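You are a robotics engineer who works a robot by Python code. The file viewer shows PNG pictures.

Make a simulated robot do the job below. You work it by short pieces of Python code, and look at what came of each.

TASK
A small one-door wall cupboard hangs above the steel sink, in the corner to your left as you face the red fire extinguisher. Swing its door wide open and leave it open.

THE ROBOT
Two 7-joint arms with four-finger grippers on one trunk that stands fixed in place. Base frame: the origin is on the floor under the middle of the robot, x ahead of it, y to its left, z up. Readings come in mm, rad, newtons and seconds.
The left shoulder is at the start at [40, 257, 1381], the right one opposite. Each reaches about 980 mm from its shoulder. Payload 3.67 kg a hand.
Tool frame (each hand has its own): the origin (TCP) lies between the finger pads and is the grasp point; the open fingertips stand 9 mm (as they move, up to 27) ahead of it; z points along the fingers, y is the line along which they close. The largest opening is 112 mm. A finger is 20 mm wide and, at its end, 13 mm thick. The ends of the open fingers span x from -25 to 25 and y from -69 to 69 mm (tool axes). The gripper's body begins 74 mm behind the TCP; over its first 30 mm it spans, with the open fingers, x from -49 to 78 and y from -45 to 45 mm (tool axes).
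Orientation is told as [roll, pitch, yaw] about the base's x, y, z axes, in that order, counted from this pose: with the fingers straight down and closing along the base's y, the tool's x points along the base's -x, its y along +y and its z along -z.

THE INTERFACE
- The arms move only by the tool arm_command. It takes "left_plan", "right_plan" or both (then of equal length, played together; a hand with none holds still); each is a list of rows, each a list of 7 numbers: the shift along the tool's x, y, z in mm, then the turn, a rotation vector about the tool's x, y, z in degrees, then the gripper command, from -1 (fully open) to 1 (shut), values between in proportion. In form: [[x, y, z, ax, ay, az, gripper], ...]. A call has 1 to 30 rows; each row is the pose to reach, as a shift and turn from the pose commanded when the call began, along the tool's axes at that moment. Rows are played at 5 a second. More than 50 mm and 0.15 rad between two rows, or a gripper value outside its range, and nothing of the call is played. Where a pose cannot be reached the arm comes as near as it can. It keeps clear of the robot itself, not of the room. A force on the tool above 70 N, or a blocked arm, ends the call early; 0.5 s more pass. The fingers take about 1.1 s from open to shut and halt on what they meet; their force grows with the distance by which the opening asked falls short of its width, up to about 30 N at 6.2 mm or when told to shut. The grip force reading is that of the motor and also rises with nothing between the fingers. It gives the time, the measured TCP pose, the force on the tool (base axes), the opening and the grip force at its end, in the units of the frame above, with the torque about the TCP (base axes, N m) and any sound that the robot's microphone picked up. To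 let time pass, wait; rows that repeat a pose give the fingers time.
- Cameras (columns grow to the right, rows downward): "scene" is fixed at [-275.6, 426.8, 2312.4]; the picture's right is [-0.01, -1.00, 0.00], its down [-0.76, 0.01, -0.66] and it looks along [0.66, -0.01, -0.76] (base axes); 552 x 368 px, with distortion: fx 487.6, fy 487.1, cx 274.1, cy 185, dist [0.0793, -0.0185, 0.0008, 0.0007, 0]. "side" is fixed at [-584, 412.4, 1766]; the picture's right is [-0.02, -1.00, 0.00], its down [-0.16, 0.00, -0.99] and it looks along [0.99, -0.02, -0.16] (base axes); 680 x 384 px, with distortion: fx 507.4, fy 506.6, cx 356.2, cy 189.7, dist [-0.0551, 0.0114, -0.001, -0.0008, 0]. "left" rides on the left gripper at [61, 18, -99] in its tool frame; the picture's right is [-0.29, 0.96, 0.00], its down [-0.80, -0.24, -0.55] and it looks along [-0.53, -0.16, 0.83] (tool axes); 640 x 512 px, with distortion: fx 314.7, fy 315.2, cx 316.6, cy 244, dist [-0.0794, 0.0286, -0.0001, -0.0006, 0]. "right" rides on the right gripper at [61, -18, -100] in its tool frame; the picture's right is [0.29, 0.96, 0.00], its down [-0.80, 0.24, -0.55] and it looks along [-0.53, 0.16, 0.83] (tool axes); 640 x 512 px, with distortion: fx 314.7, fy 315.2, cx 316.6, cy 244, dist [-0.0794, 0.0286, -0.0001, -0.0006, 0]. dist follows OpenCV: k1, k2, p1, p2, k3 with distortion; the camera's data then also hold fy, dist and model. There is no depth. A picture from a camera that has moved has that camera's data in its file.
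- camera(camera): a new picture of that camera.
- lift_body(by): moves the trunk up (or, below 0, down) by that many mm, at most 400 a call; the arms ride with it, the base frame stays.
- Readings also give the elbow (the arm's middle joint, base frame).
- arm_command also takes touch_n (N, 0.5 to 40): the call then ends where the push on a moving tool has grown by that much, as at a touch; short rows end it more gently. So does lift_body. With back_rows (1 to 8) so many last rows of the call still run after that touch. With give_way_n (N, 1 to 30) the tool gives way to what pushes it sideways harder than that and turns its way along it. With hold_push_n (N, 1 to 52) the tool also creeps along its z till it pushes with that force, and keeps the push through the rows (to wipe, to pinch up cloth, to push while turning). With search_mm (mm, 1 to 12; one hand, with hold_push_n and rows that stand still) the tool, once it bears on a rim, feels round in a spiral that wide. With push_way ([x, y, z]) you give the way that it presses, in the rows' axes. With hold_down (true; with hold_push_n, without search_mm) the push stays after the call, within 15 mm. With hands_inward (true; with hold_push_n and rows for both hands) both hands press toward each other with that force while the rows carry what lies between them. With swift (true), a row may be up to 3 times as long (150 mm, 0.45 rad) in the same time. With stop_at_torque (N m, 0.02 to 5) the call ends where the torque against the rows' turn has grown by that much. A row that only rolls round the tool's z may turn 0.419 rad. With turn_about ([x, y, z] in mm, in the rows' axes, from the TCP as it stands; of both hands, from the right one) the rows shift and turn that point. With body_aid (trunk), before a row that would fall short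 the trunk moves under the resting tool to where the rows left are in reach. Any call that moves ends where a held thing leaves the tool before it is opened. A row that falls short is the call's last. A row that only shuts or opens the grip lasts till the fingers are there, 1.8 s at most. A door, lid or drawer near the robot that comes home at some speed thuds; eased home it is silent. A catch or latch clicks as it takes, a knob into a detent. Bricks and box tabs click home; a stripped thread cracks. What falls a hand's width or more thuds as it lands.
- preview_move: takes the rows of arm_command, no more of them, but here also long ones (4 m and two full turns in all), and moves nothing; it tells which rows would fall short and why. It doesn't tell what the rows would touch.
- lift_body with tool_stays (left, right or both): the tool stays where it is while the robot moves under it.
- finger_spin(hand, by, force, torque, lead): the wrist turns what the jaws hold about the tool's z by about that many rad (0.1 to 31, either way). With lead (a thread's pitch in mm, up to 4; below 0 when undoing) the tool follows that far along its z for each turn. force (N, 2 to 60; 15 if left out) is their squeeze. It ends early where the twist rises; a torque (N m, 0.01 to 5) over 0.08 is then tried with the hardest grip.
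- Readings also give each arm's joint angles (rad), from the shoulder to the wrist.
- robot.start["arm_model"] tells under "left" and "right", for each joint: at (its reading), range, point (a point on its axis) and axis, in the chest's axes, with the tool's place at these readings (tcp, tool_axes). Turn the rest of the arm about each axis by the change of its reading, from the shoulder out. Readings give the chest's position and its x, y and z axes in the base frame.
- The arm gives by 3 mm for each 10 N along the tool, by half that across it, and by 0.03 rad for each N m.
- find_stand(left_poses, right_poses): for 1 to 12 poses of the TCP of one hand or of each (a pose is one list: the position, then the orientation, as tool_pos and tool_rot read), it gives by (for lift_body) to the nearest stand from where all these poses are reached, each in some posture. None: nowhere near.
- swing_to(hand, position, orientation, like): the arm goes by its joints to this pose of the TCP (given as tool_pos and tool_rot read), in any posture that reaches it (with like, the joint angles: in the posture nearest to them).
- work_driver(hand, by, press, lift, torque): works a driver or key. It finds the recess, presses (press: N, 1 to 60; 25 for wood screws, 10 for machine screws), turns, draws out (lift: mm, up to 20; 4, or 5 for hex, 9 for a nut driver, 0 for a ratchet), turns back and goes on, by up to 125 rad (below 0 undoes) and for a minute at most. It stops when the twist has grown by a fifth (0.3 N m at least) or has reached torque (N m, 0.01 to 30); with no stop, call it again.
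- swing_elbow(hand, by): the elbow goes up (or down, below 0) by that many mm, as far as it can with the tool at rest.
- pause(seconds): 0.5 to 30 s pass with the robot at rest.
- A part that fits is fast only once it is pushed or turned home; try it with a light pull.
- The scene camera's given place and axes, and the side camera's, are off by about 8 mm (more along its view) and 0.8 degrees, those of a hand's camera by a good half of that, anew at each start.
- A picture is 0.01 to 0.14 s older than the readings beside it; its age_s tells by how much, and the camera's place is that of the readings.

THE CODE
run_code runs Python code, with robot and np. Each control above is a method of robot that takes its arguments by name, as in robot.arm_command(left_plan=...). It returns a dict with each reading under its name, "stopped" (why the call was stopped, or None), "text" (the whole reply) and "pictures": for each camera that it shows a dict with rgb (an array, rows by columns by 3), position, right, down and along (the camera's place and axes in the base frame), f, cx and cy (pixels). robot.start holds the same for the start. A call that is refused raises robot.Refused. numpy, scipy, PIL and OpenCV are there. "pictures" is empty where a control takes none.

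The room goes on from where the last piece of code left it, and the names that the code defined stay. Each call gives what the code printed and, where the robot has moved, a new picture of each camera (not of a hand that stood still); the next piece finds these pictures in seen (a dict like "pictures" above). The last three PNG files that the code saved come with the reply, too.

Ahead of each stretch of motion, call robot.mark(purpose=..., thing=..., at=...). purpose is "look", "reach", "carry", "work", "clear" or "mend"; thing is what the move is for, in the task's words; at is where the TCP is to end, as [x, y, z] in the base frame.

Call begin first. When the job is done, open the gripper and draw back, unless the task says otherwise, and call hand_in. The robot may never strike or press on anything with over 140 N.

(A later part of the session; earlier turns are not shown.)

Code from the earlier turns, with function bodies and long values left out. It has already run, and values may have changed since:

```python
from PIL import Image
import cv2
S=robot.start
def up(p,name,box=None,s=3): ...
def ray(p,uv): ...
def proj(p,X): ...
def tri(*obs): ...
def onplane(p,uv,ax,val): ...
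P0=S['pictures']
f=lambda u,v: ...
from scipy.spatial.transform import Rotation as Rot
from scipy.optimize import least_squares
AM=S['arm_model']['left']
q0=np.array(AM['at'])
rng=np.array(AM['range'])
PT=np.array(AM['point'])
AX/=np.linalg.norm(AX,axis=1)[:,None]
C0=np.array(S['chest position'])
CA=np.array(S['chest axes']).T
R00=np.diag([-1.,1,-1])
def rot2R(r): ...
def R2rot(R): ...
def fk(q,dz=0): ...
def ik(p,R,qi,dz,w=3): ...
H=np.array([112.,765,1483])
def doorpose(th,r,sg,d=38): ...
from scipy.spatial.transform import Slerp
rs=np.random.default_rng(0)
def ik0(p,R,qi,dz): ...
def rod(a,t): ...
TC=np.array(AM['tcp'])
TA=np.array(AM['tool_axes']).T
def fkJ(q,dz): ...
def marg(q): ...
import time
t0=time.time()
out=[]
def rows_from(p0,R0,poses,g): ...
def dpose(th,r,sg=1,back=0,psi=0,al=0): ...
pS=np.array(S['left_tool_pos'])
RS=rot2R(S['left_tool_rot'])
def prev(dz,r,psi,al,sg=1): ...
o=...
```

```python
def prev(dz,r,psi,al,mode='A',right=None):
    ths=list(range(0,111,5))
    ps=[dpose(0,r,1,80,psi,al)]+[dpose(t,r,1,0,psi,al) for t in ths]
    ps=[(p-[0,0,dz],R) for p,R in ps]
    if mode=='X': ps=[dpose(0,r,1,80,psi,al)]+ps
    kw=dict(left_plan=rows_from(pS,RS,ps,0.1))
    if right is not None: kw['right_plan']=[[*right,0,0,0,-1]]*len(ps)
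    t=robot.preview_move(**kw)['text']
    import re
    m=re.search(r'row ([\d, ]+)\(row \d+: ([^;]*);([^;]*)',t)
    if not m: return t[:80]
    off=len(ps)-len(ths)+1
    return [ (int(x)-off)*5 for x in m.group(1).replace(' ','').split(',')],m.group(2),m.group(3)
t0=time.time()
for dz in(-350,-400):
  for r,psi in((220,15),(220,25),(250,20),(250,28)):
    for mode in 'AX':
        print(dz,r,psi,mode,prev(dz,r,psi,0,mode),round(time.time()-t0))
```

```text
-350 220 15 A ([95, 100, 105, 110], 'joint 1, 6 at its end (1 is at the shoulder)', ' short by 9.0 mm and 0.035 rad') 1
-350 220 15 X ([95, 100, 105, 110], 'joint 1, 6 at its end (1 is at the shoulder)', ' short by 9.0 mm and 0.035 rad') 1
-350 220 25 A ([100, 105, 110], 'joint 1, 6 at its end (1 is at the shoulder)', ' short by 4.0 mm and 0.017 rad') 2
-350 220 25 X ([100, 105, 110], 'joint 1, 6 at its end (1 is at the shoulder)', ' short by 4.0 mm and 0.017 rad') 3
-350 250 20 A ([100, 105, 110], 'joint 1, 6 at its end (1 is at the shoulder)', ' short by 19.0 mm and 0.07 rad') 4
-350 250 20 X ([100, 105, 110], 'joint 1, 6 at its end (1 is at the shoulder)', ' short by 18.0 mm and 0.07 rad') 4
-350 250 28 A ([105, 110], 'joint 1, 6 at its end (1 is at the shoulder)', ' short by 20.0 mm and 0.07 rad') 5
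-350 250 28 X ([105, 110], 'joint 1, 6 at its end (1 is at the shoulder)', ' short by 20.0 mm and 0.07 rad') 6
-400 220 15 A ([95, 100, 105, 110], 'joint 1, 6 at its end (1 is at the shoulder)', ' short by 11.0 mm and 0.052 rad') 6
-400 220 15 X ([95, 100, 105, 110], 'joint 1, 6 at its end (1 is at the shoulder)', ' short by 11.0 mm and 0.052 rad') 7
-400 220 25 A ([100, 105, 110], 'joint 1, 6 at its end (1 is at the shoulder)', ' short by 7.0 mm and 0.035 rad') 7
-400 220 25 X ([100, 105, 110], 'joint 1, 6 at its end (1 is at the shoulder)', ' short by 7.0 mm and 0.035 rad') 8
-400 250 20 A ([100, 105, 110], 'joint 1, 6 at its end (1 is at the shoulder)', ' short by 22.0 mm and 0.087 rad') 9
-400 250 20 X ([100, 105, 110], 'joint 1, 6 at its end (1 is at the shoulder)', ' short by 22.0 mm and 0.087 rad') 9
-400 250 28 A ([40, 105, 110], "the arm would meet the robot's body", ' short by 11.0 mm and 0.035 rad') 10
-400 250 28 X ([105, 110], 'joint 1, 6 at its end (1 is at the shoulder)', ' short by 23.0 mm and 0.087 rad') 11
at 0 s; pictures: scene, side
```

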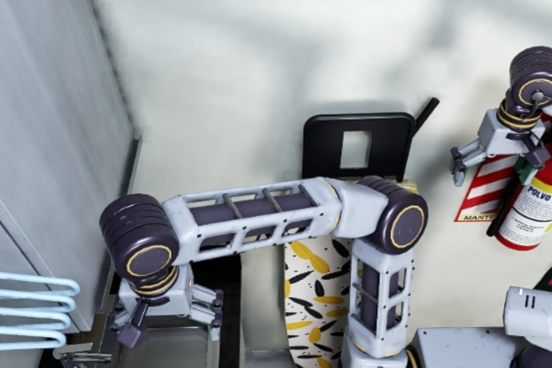

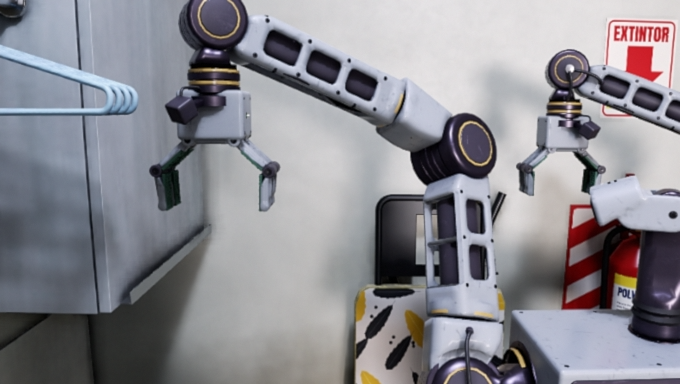

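```python
print('counter edge',[onplane(P0['left'],uv,2,900) for uv in[(280,0),(360,275)]])
def ease(n,a=.25):
    t=np.linspace(0,1,n+1)[1:];v=1/(1-a)
    return np.where(t<a,v*t*t/(2*a),np.where(t>1-a,1-v*(1-t)**2/(2*a),v*(t-a/2)))
def line(p0,R0,p1,R1,n):
    sl=Slerp([0,1],Rot.from_matrix([R0,R1]))
    return [(p0+(p1-p0)*s,sl(min(s,1)).as_matrix()) for s in ease(n)]
r_,psi_=250,23
pP,RP=dpose(0,r_,1,70,psi_);print(pP,R2rot(RP))
path=line(pS,RS,pP,RP,16)
q=q0.copy()
for i,(p,R) in enumerate(path):
    q,e=ik0(p,R,q,0)
    if i%3==0:print(i,q,round(e,1),fk(q,0)[2][[3,5]].round().tolist())
for dz in np.linspace(0,-390,14):q,e=ik0(pP,RP,q,dz)
for th in range(0,101,5):
    q,e=ik0(*dpose(th,r_,1,0,psi_),q,-390);pts=fk(q,-390)[2]
    Rz=Rot.from_euler('z',-th,degrees=True).as_matrix()
    L=np.array([pts[3]+(pts[4]-pts[3])*s for s in np.linspace(0,1,5)]+[pts[4]+(pts[5]-pts[4])*s for s in np.linspace(0,1,12)])
    l=(L-H)@Rz;d=np.linalg.norm(l-np.clip(l,[0,-28,-8],[500,10,800]),axis=1).min()
    if th%10==0:print(th,q,round(e,1),pts[[3,5]].round().tolist(),'axis-door',round(d))
rows=rows_from(pS,RS,path,list(-1+1.1*ease(16)))
print(robot.preview_move(left_plan=rows)['text'])
```

```text
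counter edge [array([-113.9,  542.6,  900. ]), array([687.4, 542.3, 900. ])]
[ 389.35  662.56 1483.  ] [1.57 0.   0.4 ]
0 [ 2.62 -0.11  1.01  1.56  0.41  1.92  1.13] 0.0 [[200.0, 245.0, 1695.0], [54.0, 577.0, 1865.0]]
3 [ 2.45 -0.24  1.02  1.73  0.55  1.69  1.23] 0.0 [[249.0, 200.0, 1660.0], [119.0, 537.0, 1832.0]]
6 [ 2.05 -0.38  0.94  1.96  0.82  1.38  1.35] 0.0 [[329.0, 152.0, 1553.0], [227.0, 484.0, 1753.0]]
9 [ 1.52 -0.37  0.79  2.06  1.12  1.2   1.56] 0.0 [[376.0, 150.0, 1387.0], [336.0, 452.0, 1647.0]]
12 [ 1.14 -0.33  0.75  1.98  1.11  1.02  2.  ] 0.0 [[359.0, 164.0, 1262.0], [437.0, 451.0, 1530.0]]
15 [ 1.02 -0.27  0.72  1.9   1.06  1.    2.2 ] 0.0 [[346.0, 185.0, 1221.0], [476.0, 459.0, 1483.0]]
0 [1.97 0.14 0.56 0.99 0.94 1.15 1.98] 0.0 [[348.0, 323.0, 1151.0], [448.0, 523.0, 1483.0]] axis-door 214
10 [ 1.94 -0.04  0.62  1.26  1.04  1.03  1.75] 0.0 [[358.0, 260.0, 1143.0], [401.0, 468.0, 1483.0]] axis-door 214
20 [ 1.97 -0.22  0.67  1.47  1.15  0.94  1.51] 0.0 [[349.0, 199.0, 1150.0], [345.0, 423.0, 1483.0]] axis-door 214
30 [ 2.05 -0.38  0.72  1.63  1.27  0.92  1.25] 0.0 [[326.0, 146.0, 1166.0], [282.0, 387.0, 1483.0]] axis-door 214
40 [ 2.04 -0.38  0.59  1.75  1.53  1.11  0.99] 0.0 [[324.0, 143.0, 1166.0], [214.0, 363.0, 1483.0]] axis-door 214
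50 [ 2.11 -0.38  0.53  1.83  1.68  1.3   0.8 ] 0.0 [[311.0, 141.0, 1186.0], [143.0, 352.0, 1483.0]] axis-door 214
60 [ 2.23 -0.38  0.51  1.86  1.75  1.49  0.65] 0.0 [[286.0, 143.0, 1217.0], [71.0, 353.0, 1483.0]] axis-door 196
70 [ 2.4  -0.38  0.56  1.85  1.77  1.65  0.52] 0.0 [[244.0, 144.0, 1256.0], [-0.0, 366.0, 1483.0]] axis-door 160
80 [ 2.59 -0.34  0.62  1.79  1.76  1.82  0.43] 0.0 [[195.0, 157.0, 1292.0], [-68.0, 392.0, 1483.0]] axis-door 118
90 [ 2.77 -0.27  0.68  1.69  1.76  1.98  0.37] 0.0 [[141.0, 181.0, 1321.0], [-130.0, 428.0, 1483.0]] axis-door 84
100 [ 2.95 -0.28  0.82  1.62  1.68  1.99  0.32] 24.6 [[85.0, 183.0, 1334.0], [-166.0, 462.0, 1476.0]] axis-door 66
every row is in reach
at 0 s; pictures: scene, side
```

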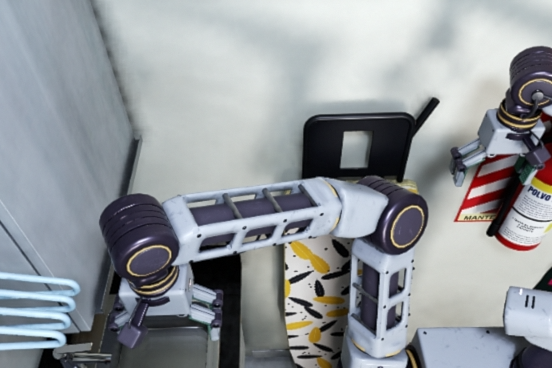

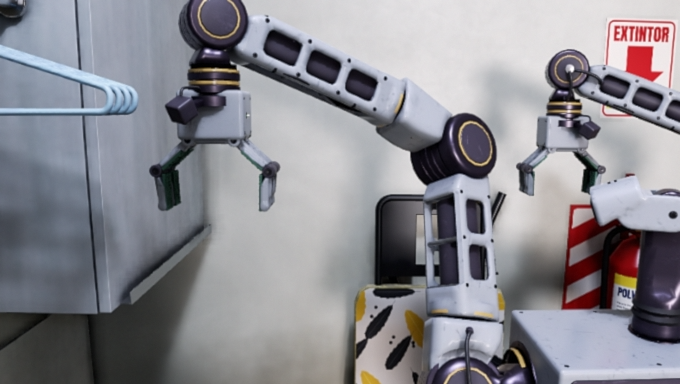

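```python
robot.mark(purpose="reach",thing="wall cupboard door's handle rail",at=[float(x) for x in pP.round()])
o=robot.arm_command(left_plan=rows);print(o['text'])
pc,Rc=pP.copy(),RP.copy()
```

```text
t: 4.7
left_tool_pos: [387.3, 659.9, 1485.5]
left_tool_rot: [1.566, -0.003, 0.399]
left_contact_force: [-0.9, 0.1, 0.0]
left_wrist_torque: [0.04, 0.0, 0.01]
left_gripper_width: 49.7
left_gripper_force: 0.1
left_joint angles: [0.972, -0.215, 0.66, 1.925, 1.143, 1.059, 2.142]
left_elbow: [341.3, 201.3, 1206.8]
right_tool_pos: [352.2, 11.9, 1615.5]
right_tool_rot: [-0.002, 0.002, -0.001]
right_contact_force: [0.5, -0.1, 0.6]
right_wrist_torque: [0.01, 0.03, 0.04]
right_gripper_width: 111.8
right_gripper_force: 0.0
right_joint angles: [2.58, 0.312, -1.602, 1.422, -0.621, 1.939, -1.859]
right_elbow: [224.8, -334.6, 1670.8]
left joints allow a turn about the tool's z of: [1.396, -0.873]
trunk travel left (down, up): [-501.0, 12.0]
chest position: [5.8, 0.9, 1380.3]
chest axes: [[1.0, 0.0, -0.0041], [0.0, 1.0, -0.0009], [0.0041, 0.0009, 1.0]]
at 5 s; pictures: scene, left, side
```

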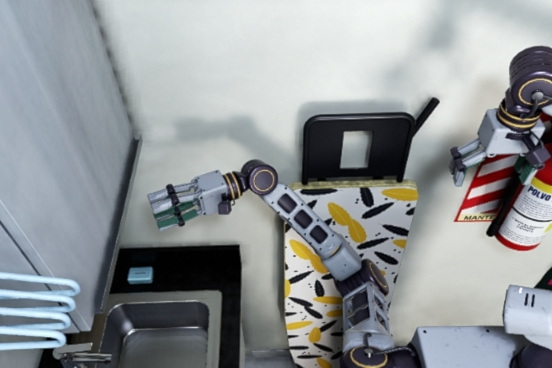

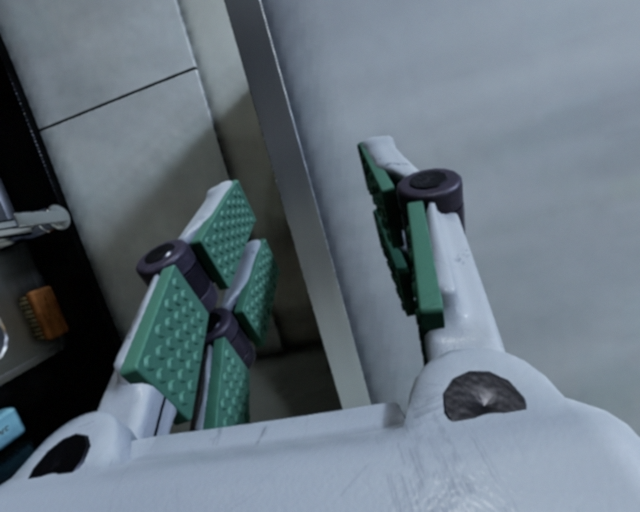

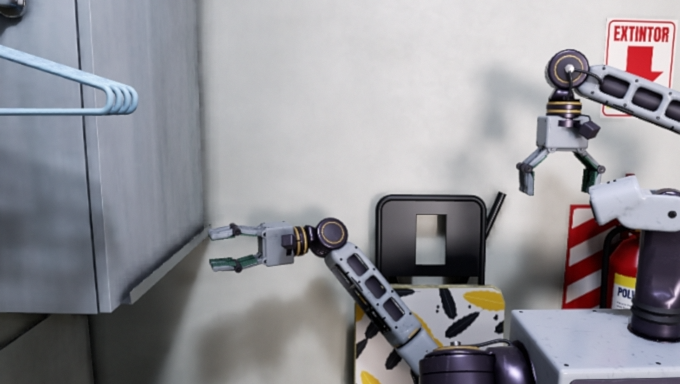

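```python
L1=seen['left'];sd1=seen['side'];sc1=seen['scene']
for n,uvs in(('top',[(260,0),(313,200),(369,400)]),('bottom',[(224,0),(280,200),(340,405)])):
    print(n,[onplane(L1,uv,1,739) for uv in uvs])
print('extinguisher',tri((sd1,(622,296)),(sc1,(537,193))))
robot.mark(purpose="reach",thing="wall cupboard door's handle rail",at=[float(x) for x in pP.round()])
o=robot.lift_body(by=-390,tool_stays='left');print(o['text'])
```

```text
top [array([ 255.7,  739. , 1477.4]), array([ 375.1,  739. , 1476.4]), array([ 519.8,  739. , 1477.8])]
bottom [array([ 248.4,  739. , 1456.9]), array([ 369.7,  739. , 1456.3]), array([ 520.1,  739. , 1456.6])]
extinguisher (array([ 547.7, -256. , 1323.4]), [8.8, 8.8])
t: 11.2
left_tool_pos: [387.1, 661.5, 1487.8]
left_tool_rot: [1.566, -0.002, 0.401]
left_contact_force: [-0.4, 0.3, -0.3]
left_wrist_torque: [0.02, 0.0, 0.03]
left_gripper_width: 49.7
left_gripper_force: 0.1
left_joint angles: [1.923, 0.077, 0.447, 1.021, 0.986, 1.271, 1.941]
left_elbow: [358.0, 299.5, 1139.2]
right_tool_pos: [352.3, 9.7, 1224.7]
right_tool_rot: [-0.002, 0.002, -0.001]
right_contact_force: [0.4, 0.2, 0.5]
right_wrist_torque: [0.0, 0.0, 0.0]
right_gripper_width: 111.8
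right_gripper_force: 0.0
right_joint angles: [2.578, 0.312, -1.602, 1.422, -0.623, 1.939, -1.861]
right_elbow: [226.0, -334.3, 1281.5]
trunk travel left (down, up): [-111.0, 402.0]
chest position: [4.1, -0.0, 990.3]
chest axes: [[1.0, 0.0, -0.0041], [0.0, 1.0, -0.0012], [0.0041, 0.0012, 1.0]]
at 11 s; pictures: scene, right, side
```

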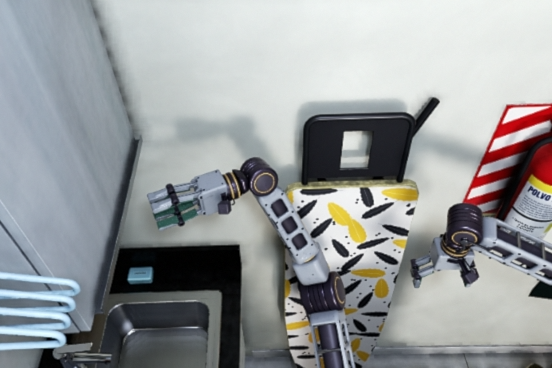

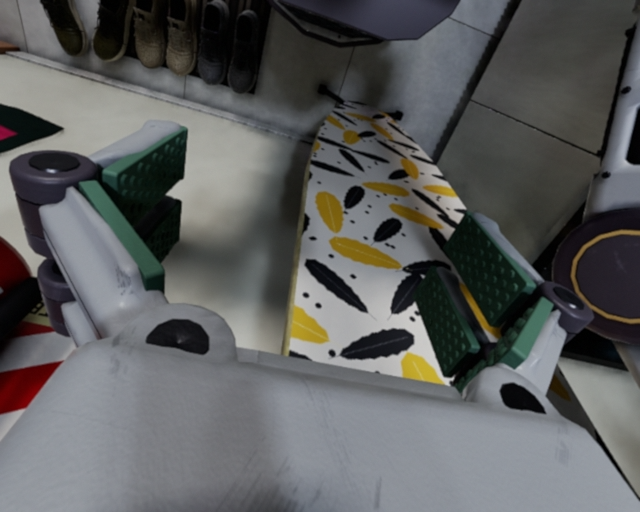

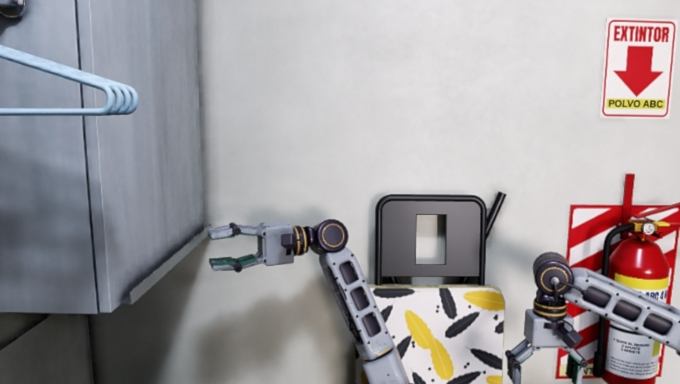

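```python
oL=robot.camera(camera='left');L2=oL['pictures']['left'];sd2=seen['side'];sc2=seen['scene']
pm=np.array(o['left_tool_pos']);Rm=rot2R(o['left_tool_rot'])
from PIL import ImageDraw
def ov(p,name,box,s,pts,col='red'):
    im=Image.fromarray(p['rgb']).crop(box);im=im.resize((im.width*s,im.height*s),Image.BICUBIC);d=ImageDraw.Draw(im)
    for u,v in proj(p,pts):
        x=(u-box[0]+.5)*s;y=(v-box[1]+.5)*s;d.ellipse([x-3,y-3,x+3,y+3],outline=col,fill=col)
    im.save(name)
tips=np.array([[x,y,26] for y in(24.85,-24.85) for x in(25,5,-5,-25)]+[[0,0,-221.5]])
W=pm+tips@Rm.T;print(W)
ov(sd2,'a.png',(170,200,360,290),6,W);ov(sc2,'b.png',(110,145,290,245),6,W);ov(L2,'c.png',(130,110,470,370),3,W[:8])
```

```text
[[ 353.84  675.77 1512.47]
 [ 372.26  683.58 1512.51]
 [ 381.46  687.48 1512.53]
 [ 399.88  695.29 1512.57]
 [ 354.03  675.59 1462.78]
 [ 372.44  683.4  1462.82]
 [ 381.65  687.3  1462.84]
 [ 400.06  695.11 1462.88]
 [ 473.56  457.57 1488.86]]
at 11 s; pictures: a.png, b.png, c.png
```

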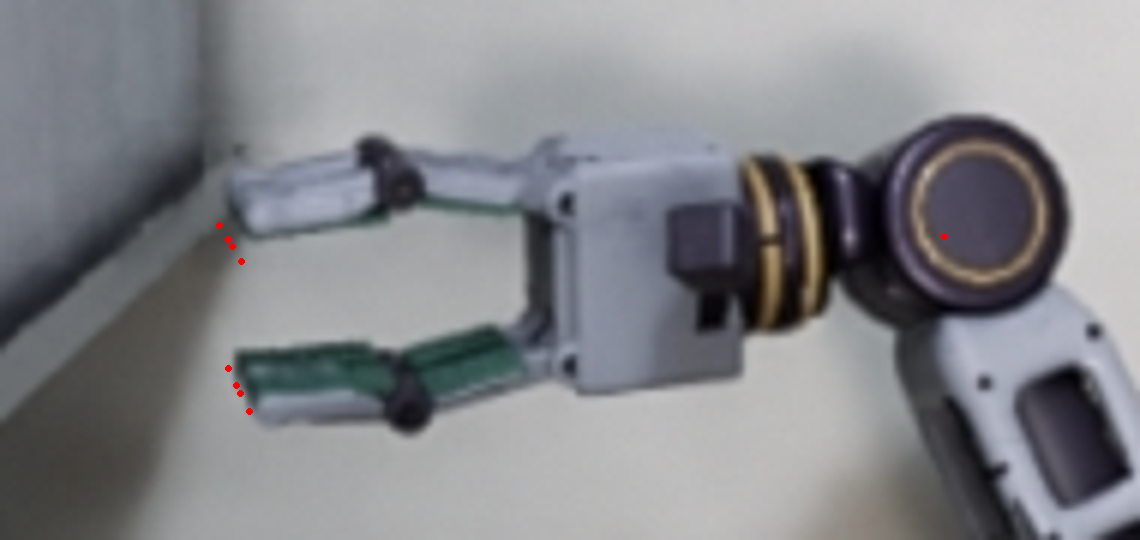

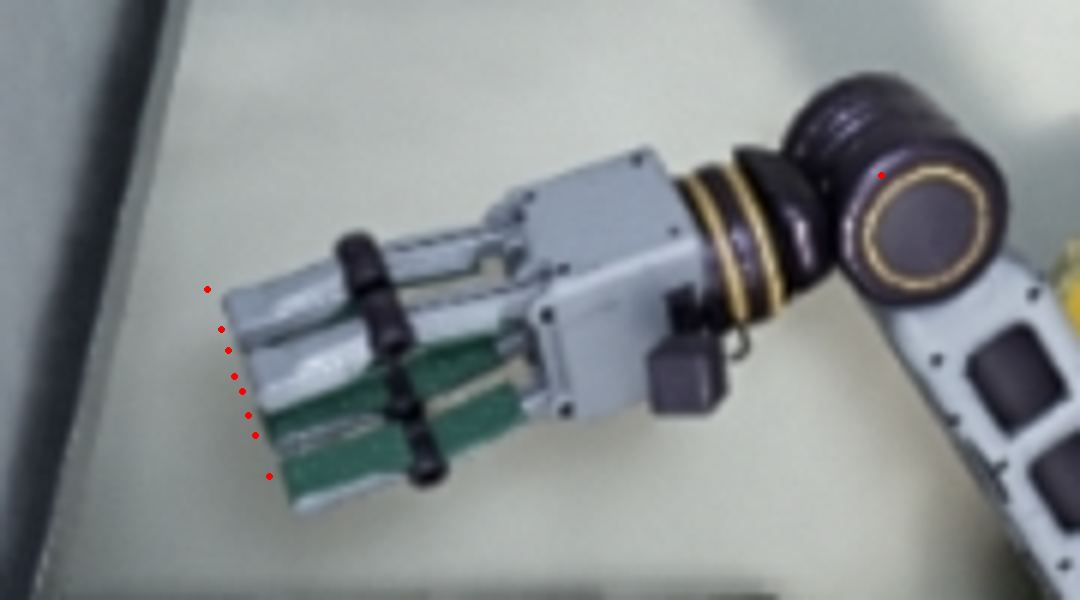

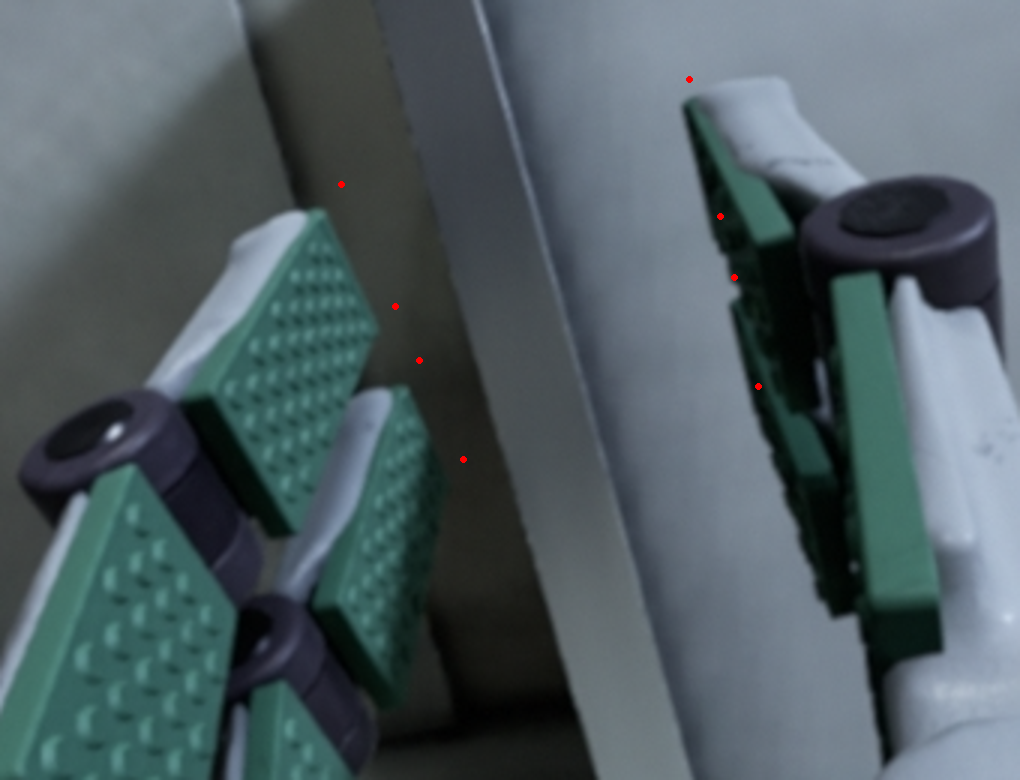

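```python
g=lambda box,s,u,v:(box[0]+u/s-.5,box[1]+v/s-.5)
def adj(p,x):
    R=Rot.from_rotvec(x[:3]).as_matrix();q=dict(p)
    for k in('right','down','along'):q[k]=R@p[k]
    q['position']=p['position']+x[3:6];return q
T=lambda x,y,z=26:pm+Rm@np.array([x,y,z])
hw=25.7
def res(x):
    a=adj(sd2,x[:6]);b=adj(sc2,x[6:12]);c=adj(L2,x[12:18]);xd,xn,xf,yl,yd,yb,zb,zt=x[18:]
    r=[x[:3]/.01,x[3:6]/6,x[6:9]/.01,x[9:12]/6,x[12:15]/.006,x[15:18]/3]
    for X,uv in[(T(25,hw),(247,238)),(T(-25,-hw),(235,352)),(T(25,-hw),(256,393))]:r.append((proj(a,X)[0]-g((170,200),6,*uv))/.6)
    for X,uv in[(T(25,-hw),(292,500)),(T(5,-hw),(279,460)),(T(-5,-hw),(273,442))]:r.append((proj(b,X)[0]-g((110,145),6,*uv))/.6)
    for X,uv in[(T(25,-hw),(322,210)),(T(5,-hw),(379,332)),(T(-5,-hw),(405,386)),(T(25,hw),(685,101)),(T(-5,hw),(729,301))]:r.append((proj(c,X)[0]-g((130,110),3,*uv))/1)
    for X,u1,u2 in[([xd,yd,zb],g((90,200),7,150,787),g((60,240),8,248,724)),([xd,yb,zb],g((90,200),7,68,789),g((60,240),8,172,731)),([xn,yl,zb],g((90,200),7,295,730),g((60,240),8,345,585)),([xn,yl,zt],g((90,200),7,282,648),g((60,240),8,330,553)),([xf,yl,zt],g((90,200),7,846,172),g((100,100),8,327,282))]:
        r+=[(proj(a,X)[0]-u1)/.6,(proj(b,X)[0]-u2)/.6]
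    for zz,uvs in((zb,[(376,5),(492,400),(596,775)]),(zt,[(482,5),(590,400),(694,775)])):
        for uv in uvs:
            o_,d=ray(c,g((130,110),3,*uv));r.append([((o_+d*(yl-o_[1])/d[1])[2]-zz)/.6])
    return np.concatenate(r)
s=least_squares(res,np.r_[np.zeros(18),110,145,604,739,755,772,1465,1485],x_scale=np.r_[[.01]*3,[5]*3,[.01]*3,[5]*3,[.01]*3,[5]*3,[5]*8],diff_step=None)
XB=s.x;print(XB[:18].reshape(3,6)*[57,57,57,1,1,1]);print('xd,xn,xf,ylip,ydoor,yback,zb,zt',XB[18:],s.cost);print(np.sqrt(np.diag(np.linalg.inv(s.jac.T@s.jac)))[18:])
```

```text
[[-0.08  0.03  0.17 -1.69 -0.86 -4.93]
 [ 0.66 -0.04 -0.55  2.05  3.81  3.67]
 [ 0.04  0.07  0.15 -2.49  1.79  2.09]]
xd,xn,xf,ylip,ydoor,yback,zb,zt [ 129.09  161.36  627.83  751.86  768.56  786.08 1459.24 1480.84] 12.165781477618538
[1.68 1.56 3.09 0.97 1.29 1.34 0.62 0.57]
at 11 s; pictures: none, as the robot has not moved
```

```python
H=np.array([131.,780,1470])
def dpose(th,r,psi,d=47):
    Rz=Rot.from_euler('z',-th,degrees=True).as_matrix()
    R=Rot.from_euler('z',psi,degrees=True).as_matrix()@np.c_[[-1.,0,0],[0,0,1],[0,1,0]]
    return H+Rz@np.array([r,-d,0]),Rz@R
for r,psi in((245,23),(245,18),(270,23),(270,18),(300,23)):
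    ths=list(range(0,111,5))
    print(r,psi,robot.preview_move(left_plan=rows_from(pm,Rm,[dpose(t,r,psi) for t in ths],.1))['text'][:150])
    q=np.array(o['left_joint angles'])
    for th in ths:
        q,e=ik0(*dpose(th,r,psi),q,-390);pts=fk(q,-390)[2]
        Rz=Rot.from_euler('z',-th,degrees=True).as_matrix()
        L=np.array([pts[3]+(pts[4]-pts[3])*s for s in np.linspace(0,1,5)]+[pts[4]+(pts[5]-pts[4])*s for s in np.linspace(0,1,12)])
        l=(L-H)@Rz;d=np.linalg.norm(l-np.clip(l,[0,-28,-11],[500,10,800]),axis=1).min()
        if th in(85,90,95,100):print('   ',th,round(e,1),'axis-door',round(d))
```

```text
245 23 left hand would fall short: row 21, 22, 23 (row 21: joint 1, 6 at its end (1 is at the shoulder); short by 8.0 mm and 0.035 rad; another posture of th
    85 0.0 axis-door 98
    90 0.0 axis-door 79
    95 0.0 axis-door 68
    100 17.6 axis-door 59
245 18 left hand would fall short: row 21, 22, 23 (row 21: joint 1, 6 at its end (1 is at the shoulder); short by 21.0 mm and 0.087 rad; another posture of t
    85 0.0 axis-door 98
    90 0.0 axis-door 84
    95 4.9 axis-door 75
    100 37.5 axis-door 59
270 23 left hand would fall short: row 21, 22, 23 (row 21: joint 1, 6 at its end (1 is at the shoulder); short by 10.0 mm and 0.035 rad; another posture of t
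    85 0.0 axis-door 99
    90 0.0 axis-door 82
    95 0.0 axis-door 76
    100 19.3 axis-door 63
270 18 left hand would fall short: row 21, 22, 23 (row 21: joint 1, 6 at its end (1 is at the shoulder); short by 23.0 mm and 0.087 rad; another posture of t
    85 0.0 axis-door 99
    90 0.0 axis-door 91
    95 5.8 axis-door 84
    100 39.6 axis-door 64
300 23 left hand would fall short: row 18, 19, 20, 21, 22, 23 (row 18: the arm would meet the robot's body; short by 9.0 mm and 0.035 rad; another posture of
    85 0.0 axis-door 102
    90 0.0 axis-door 95
    95 0.6 axis-door 90
    100 21.5 axis-door 74
at 11 s; pictures: scene, side
```

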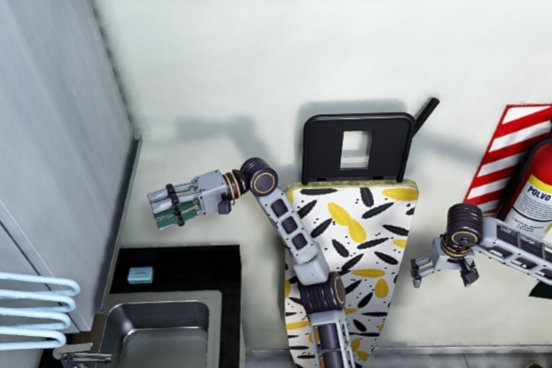

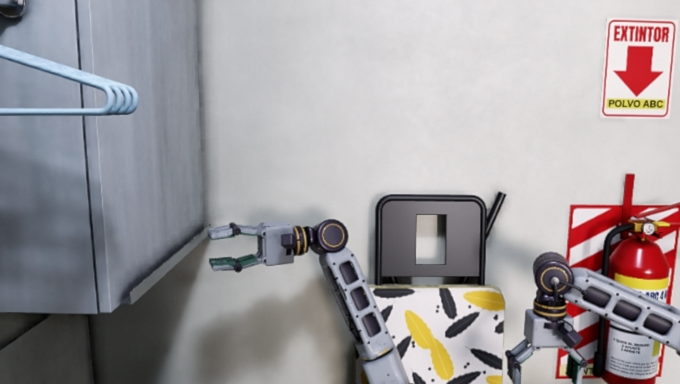

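```python
r_,psi_=255,20
pG,RG=dpose(0,r_,psi_)
path=line(pm,Rm,pG,RG,10)
path=[(np.r_[p[:2],pm[2]+(pG[2]-pm[2])*(1-(1-s)**2.2)],R) for (p,R),s in zip(path,ease(10))]
robot.mark(purpose="reach",thing="wall cupboard door's handle rail",at=[float(x) for x in pG.round()])
o=robot.arm_command(left_plan=rows_from(pm,Rm,path,0.1),touch_n=4);print(o['stopped'],o['text'])
```

```text
None t: 14.7
left_tool_pos: [387.6, 732.7, 1469.0]
left_tool_rot: [1.579, 0.0, 0.35]
left_contact_force: [-0.1, 0.5, -0.2]
left_wrist_torque: [0.0, -0.02, -0.03]
left_gripper_width: 49.7
left_gripper_force: 0.0
left_joint angles: [1.918, 0.161, 0.511, 1.012, 1.052, 1.148, 1.953]
left_elbow: [354.4, 332.1, 1135.1]
right_tool_pos: [352.3, 10.0, 1224.3]
right_tool_rot: [-0.002, 0.002, -0.001]
right_contact_force: [-0.1, 0.3, -0.2]
right_wrist_torque: [0.0, 0.02, -0.04]
right_gripper_width: 111.8
right_gripper_force: 0.1
right_joint angles: [2.578, 0.314, -1.604, 1.424, -0.623, 1.937, -1.861]
right_elbow: [226.0, -334.3, 1281.5]
left joints allow a turn about the tool's z of: [5.585, -1.047]
trunk travel left (down, up): [-111.0, 402.0]
chest position: [4.1, 0.4, 990.3]
chest axes: [[1.0, 0.0, -0.004], [0.0, 1.0, -0.0016], [0.004, 0.0016, 1.0]]
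at 15 s; pictures: scene, left, side
```

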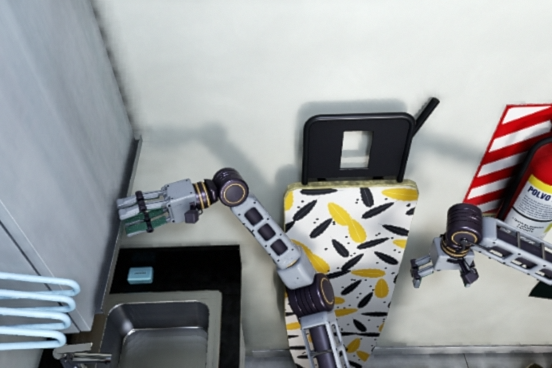

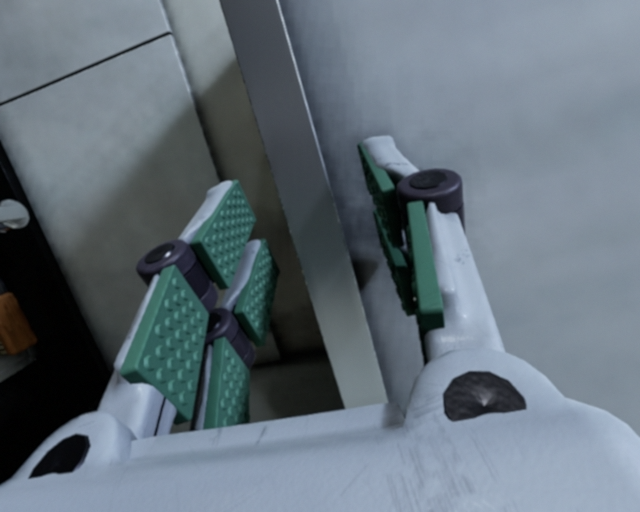

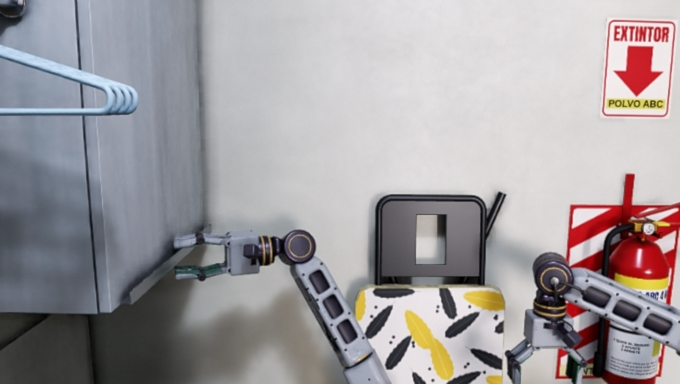

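```python
L3=seen['left'];sd3=seen['side'];sc3=seen['scene']
p3=np.array(o['left_tool_pos']);R3=rot2R(o['left_tool_rot'])
def edges(p,vs,u0f,u1f):
    im=cv2.GaussianBlur(p['rgb'].astype(float).mean(2),(0,0),.8);out=[]
    for v in vs:
        gr=np.abs(np.gradient(im[v]));row=[]
        for uf in(u0f,u1f):
            u=int(uf(v));w=gr[u-4:u+5];k=w.argmax();row.append(u-4+k)
        out.append((v,*row))
    return out
e3=edges(L3,[5,40,150,250,330,395],lambda v:219+v*.31,lambda v:278+v*.27)
e2=edges(L2,[5,40,150,250,330,395],lambda v:223+v*.287,lambda v:259+v*.272)
print(e3,e2)
c2=adj(L2,XB[12:18]);c3=adj(L3,XB[12:18])
for yl in(748,752,756,760):
    for c,e in((c2,e2),(c3,e3)):
        zb=np.median([onplane(c,(a,v),1,yl)[2] for v,a,b in e]);zt=np.median([onplane(c,(b,v),1,yl)[2] for v,a,b in e]);print(yl,zb,zt,round(zt-zb,1))
W=np.r_[p3+tips[:8]@R3.T,[[x,752,z] for x in(300,480) for z in(1459.2,1480.8)]]
ov(adj(sd3,XB[:6]),'a.png',(140,215,260,300),8,W);ov(adj(sc3,XB[6:12]),'b.png',(90,160,200,260),8,W)
```

```text
[(5, np.int64(220), np.int64(280)), (40, np.int64(231), np.int64(290)), (150, np.int64(265), np.int64(320)), (250, np.int64(296), np.int64(348)), (330, np.int64(320), np.int64(369)), (395, np.int64(340), np.int64(386))] [(5, np.int64(224), np.int64(261)), (40, np.int64(234), np.int64(271)), (150, np.int64(266), np.int64(301)), (250, np.int64(294), np.int64(328)), (330, np.int64(317), np.int64(350)), (395, np.int64(337), np.int64(367))]
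748 1459.6 1481.45 21.9
748 1459.65 1481.1 21.4
752 1458.6 1480.95 22.4
752 1458.75 1480.8 22.0
756 1457.7 1480.4 22.7
756 1457.75 1480.6 22.8
760 1456.7 1479.85 23.1
760 1456.85 1480.3 23.5
at 15 s; pictures: a.png, b.png
```

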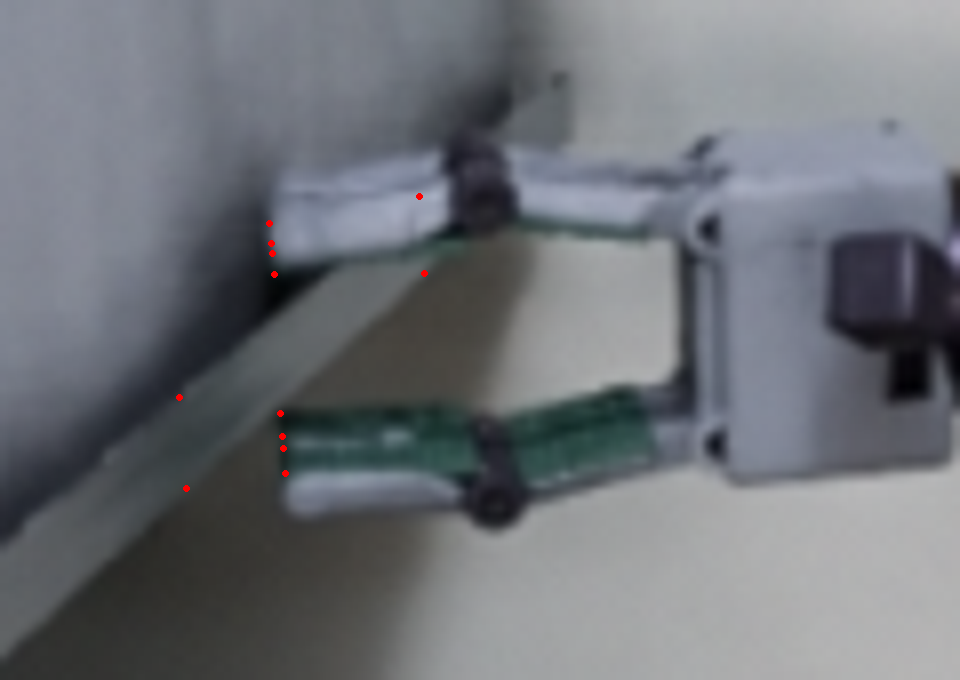

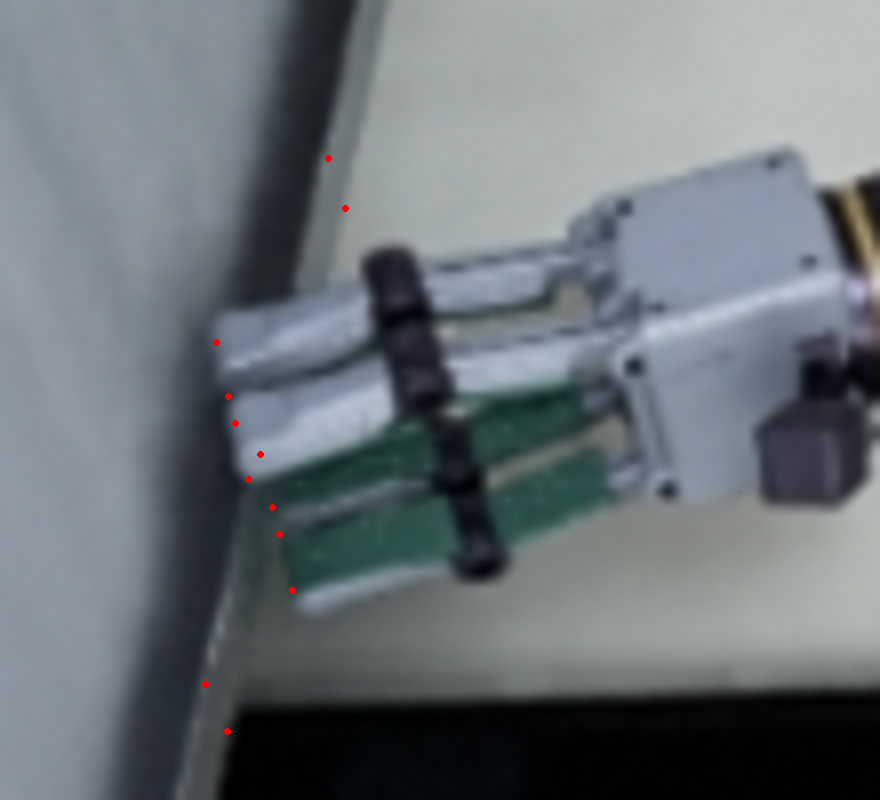

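```python
pG2=p3+[0,1.5,.8]
robot.mark(purpose="reach",thing="wall cupboard door's handle rail",at=[float(x) for x in pG2.round()])
o=robot.arm_command(left_plan=rows_from(p3,R3,[(pG2,R3)]*2,[.35,1]));print(o['stopped'])
def show(o):
    print('stopped:',o['stopped']);print('\n'.join(l for l in o['text'].split('\n') if not l.startswith(('right_','chest axes','trunk'))))
show(o)
```

```text
None
stopped: None
t: 15.4
left_tool_pos: [386.4, 733.5, 1468.1]
left_tool_rot: [1.574, 0.002, 0.352]
left_contact_force: [-1.5, -2.5, -1.4]
left_wrist_torque: [-0.12, 0.03, -0.05]
left_gripper_width: 21.7
left_gripper_force: 30.1
left_joint angles: [1.922, 0.164, 0.513, 1.005, 1.052, 1.152, 1.955]
left_elbow: [352.6, 329.7, 1137.6]
left joints allow a turn about the tool's z of: [5.411, -1.047]
chest position: [4.0, 0.5, 990.2]
at 15 s; pictures: scene, left, side
```

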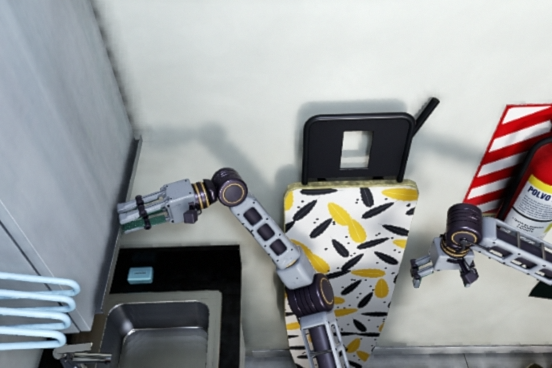

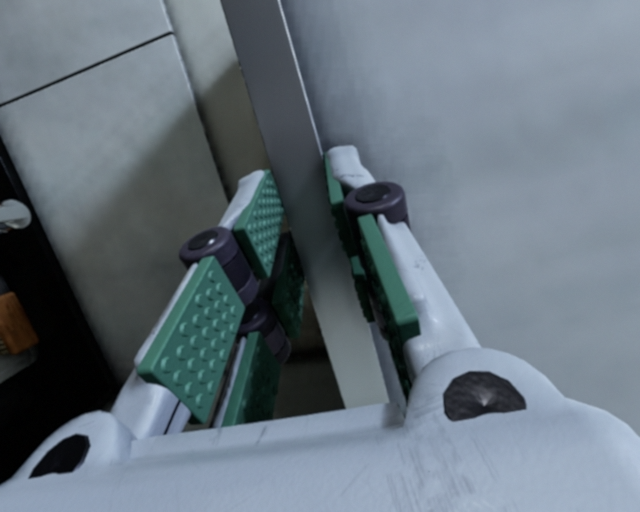

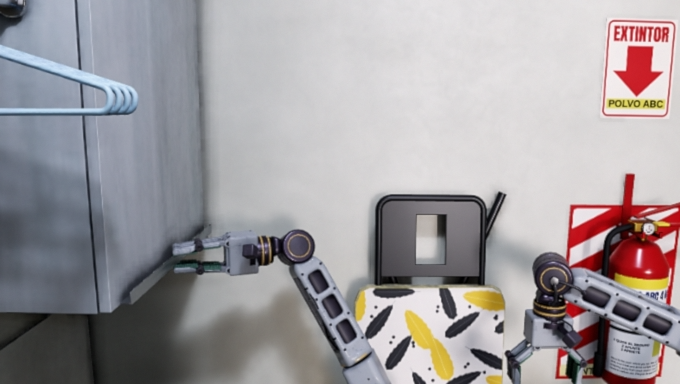

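```python
L4=seen['left']
pg=np.array(o['left_tool_pos']);Rg=rot2R(o['left_tool_rot'])
def arc(p,R,Hh,ths):
    out=[]
    for t in ths:
        Rz=Rot.from_euler('z',-t,degrees=True).as_matrix();out.append((Hh+Rz@(p-Hh),Rz@R))
    return out
path=arc(pg,Rg,H,12*ease(9))
robot.mark(purpose="work",thing="wall cupboard door",at=[float(x) for x in path[-1][0].round()])
o=robot.arm_command(left_plan=rows_from(pg,Rg,path,1),touch_n=35);show(o);print(path[-1][0])
```

```text
stopped: None
t: 18.3
left_tool_pos: [373.3, 683.5, 1467.7]
left_tool_rot: [1.572, 0.004, 0.135]
left_contact_force: [4.0, -1.2, -2.6]
left_wrist_torque: [-0.14, -0.15, 0.0]
left_gripper_width: 21.7
left_gripper_force: 30.1
left_joint angles: [1.892, -0.052, 0.586, 1.33, 1.197, 1.021, 1.651]
left_elbow: [362.5, 259.4, 1126.9]
left joints allow a turn about the tool's z of: [4.189, -1.396]
chest position: [4.6, 2.6, 989.1]
[ 371.15  681.42 1468.1 ]
at 18 s; pictures: scene, left, side
```

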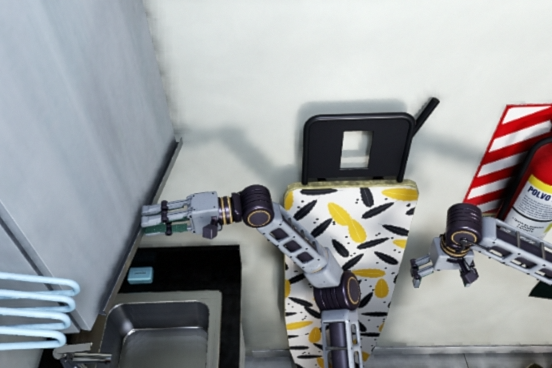

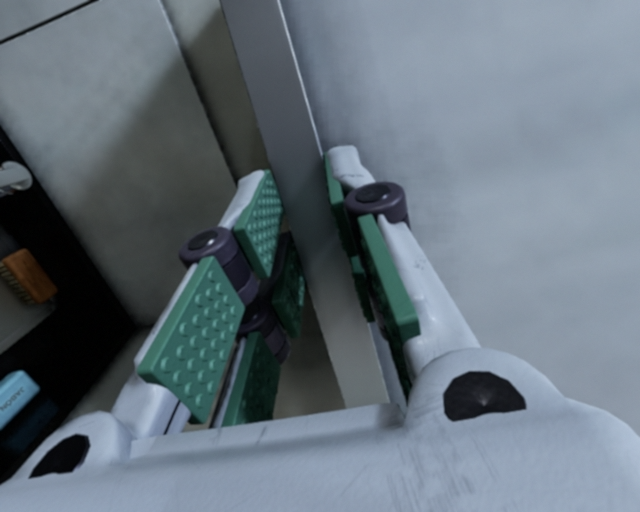

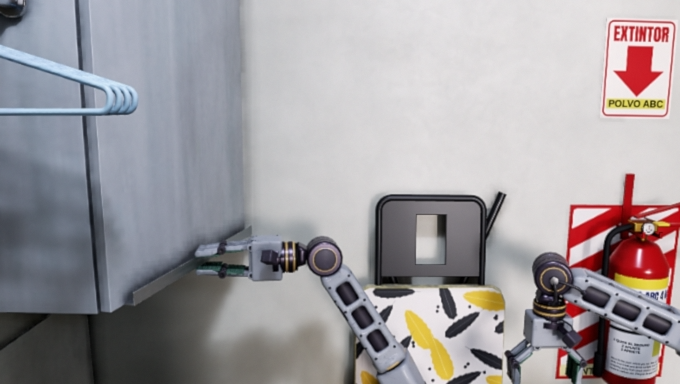

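```python
sd5=seen['side'];sc5=seen['scene'];L5=seen['left']
p5=np.array(o['left_tool_pos']);R5=rot2R(o['left_tool_rot'])
def pair(ps,name,box,s):
    ims=[Image.fromarray(p['rgb']).crop(box).resize(((box[2]-box[0])*s,(box[3]-box[1])*s),Image.BICUBIC) for p in ps]
    Image.fromarray(np.vstack([np.array(i) for i in ims])).save(name)
pair([sd3,sd5],'a.png',(80,280,160,325),10);pair([sc3,sc5],'b.png',(60,295,130,340),10)
for hy in(765,770,775,780):
    h=np.array([130,hy]);print(hy,np.linalg.norm(pg[:2]-h)-np.linalg.norm(p5[:2]-h))
print(tri((adj(sd5,XB[:6]),(251,225)),(adj(sc5,XB[6:12]),(182,137))))
```

```text
765 1.740228266287147
770 0.7657904798775803
775 -0.19999091387063572
780 -1.1562427116707
(array([ 618.3,  649.6, 1479.8]), [0.6, 0.6])
at 18 s; pictures: a.png, b.png
```

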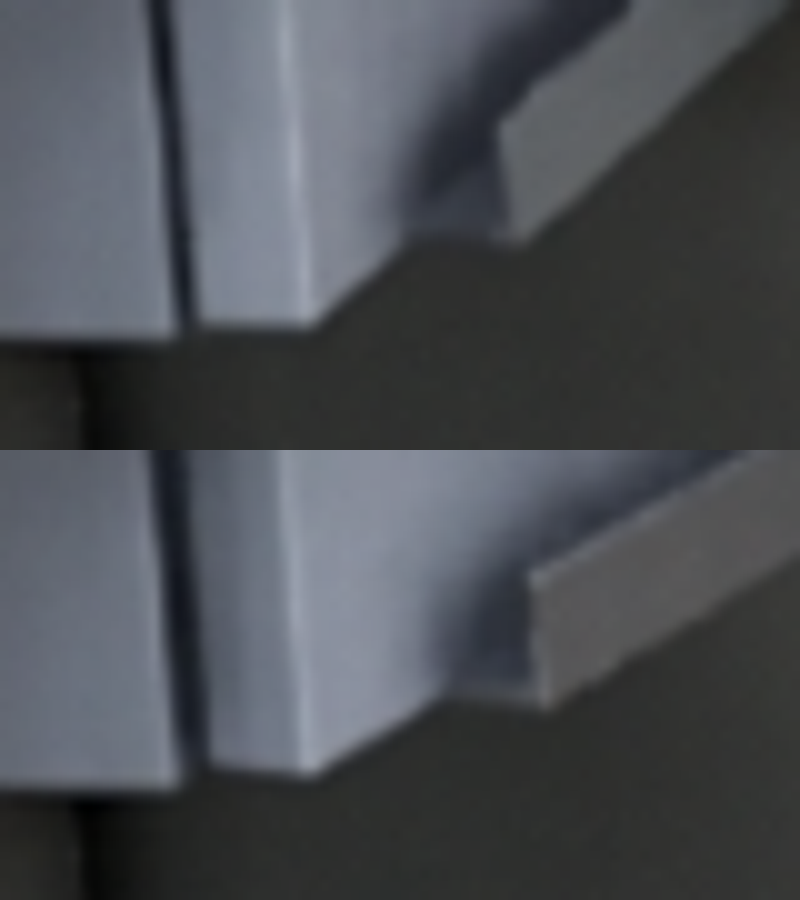

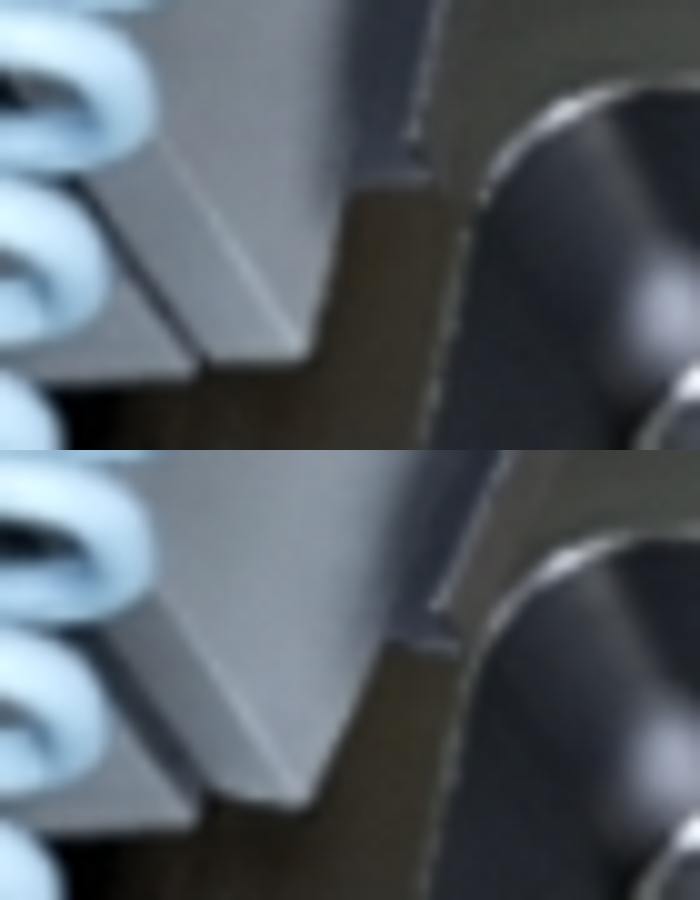

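```python
H=np.array([130.,771,1468])
ang=lambda p:np.degrees(np.arctan2(*(pg-H)[[1,0]])-np.arctan2(*(p-H)[[1,0]]))
a5=ang(p5);print(a5)
path=arc(p5,R5,H,(82-a5)*ease(28,.15))
rows=rows_from(p5,R5,path,1)
t=robot.preview_move(left_plan=rows)['text'];print(t)
if t.startswith('every row'):
    robot.mark(purpose="work",thing="wall cupboard door",at=[float(x) for x in path[-1][0].round()])
    o=robot.arm_command(left_plan=rows);show(o);print(path[-1][0])
```

```text
11.459680516192924
every row is in reach
stopped: None
t: 24.1
left_tool_pos: [127.3, 510.1, 1468.4]
left_tool_rot: [1.576, 0.004, -1.089]
left_contact_force: [0.7, 5.0, 0.2]
left_wrist_torque: [-0.02, 0.09, -0.02]
left_gripper_width: 21.7
left_gripper_force: 29.8
left_joint angles: [2.515, -0.208, 0.518, 1.822, 1.936, 2.019, 0.429]
left_elbow: [220.5, 199.7, 1288.8]
left joints allow a turn about the tool's z of: [3.316, -0.873]
chest position: [1.7, 0.8, 989.8]
[ 128.55  512.45 1467.7 ]
at 24 s; pictures: scene, left, side
```

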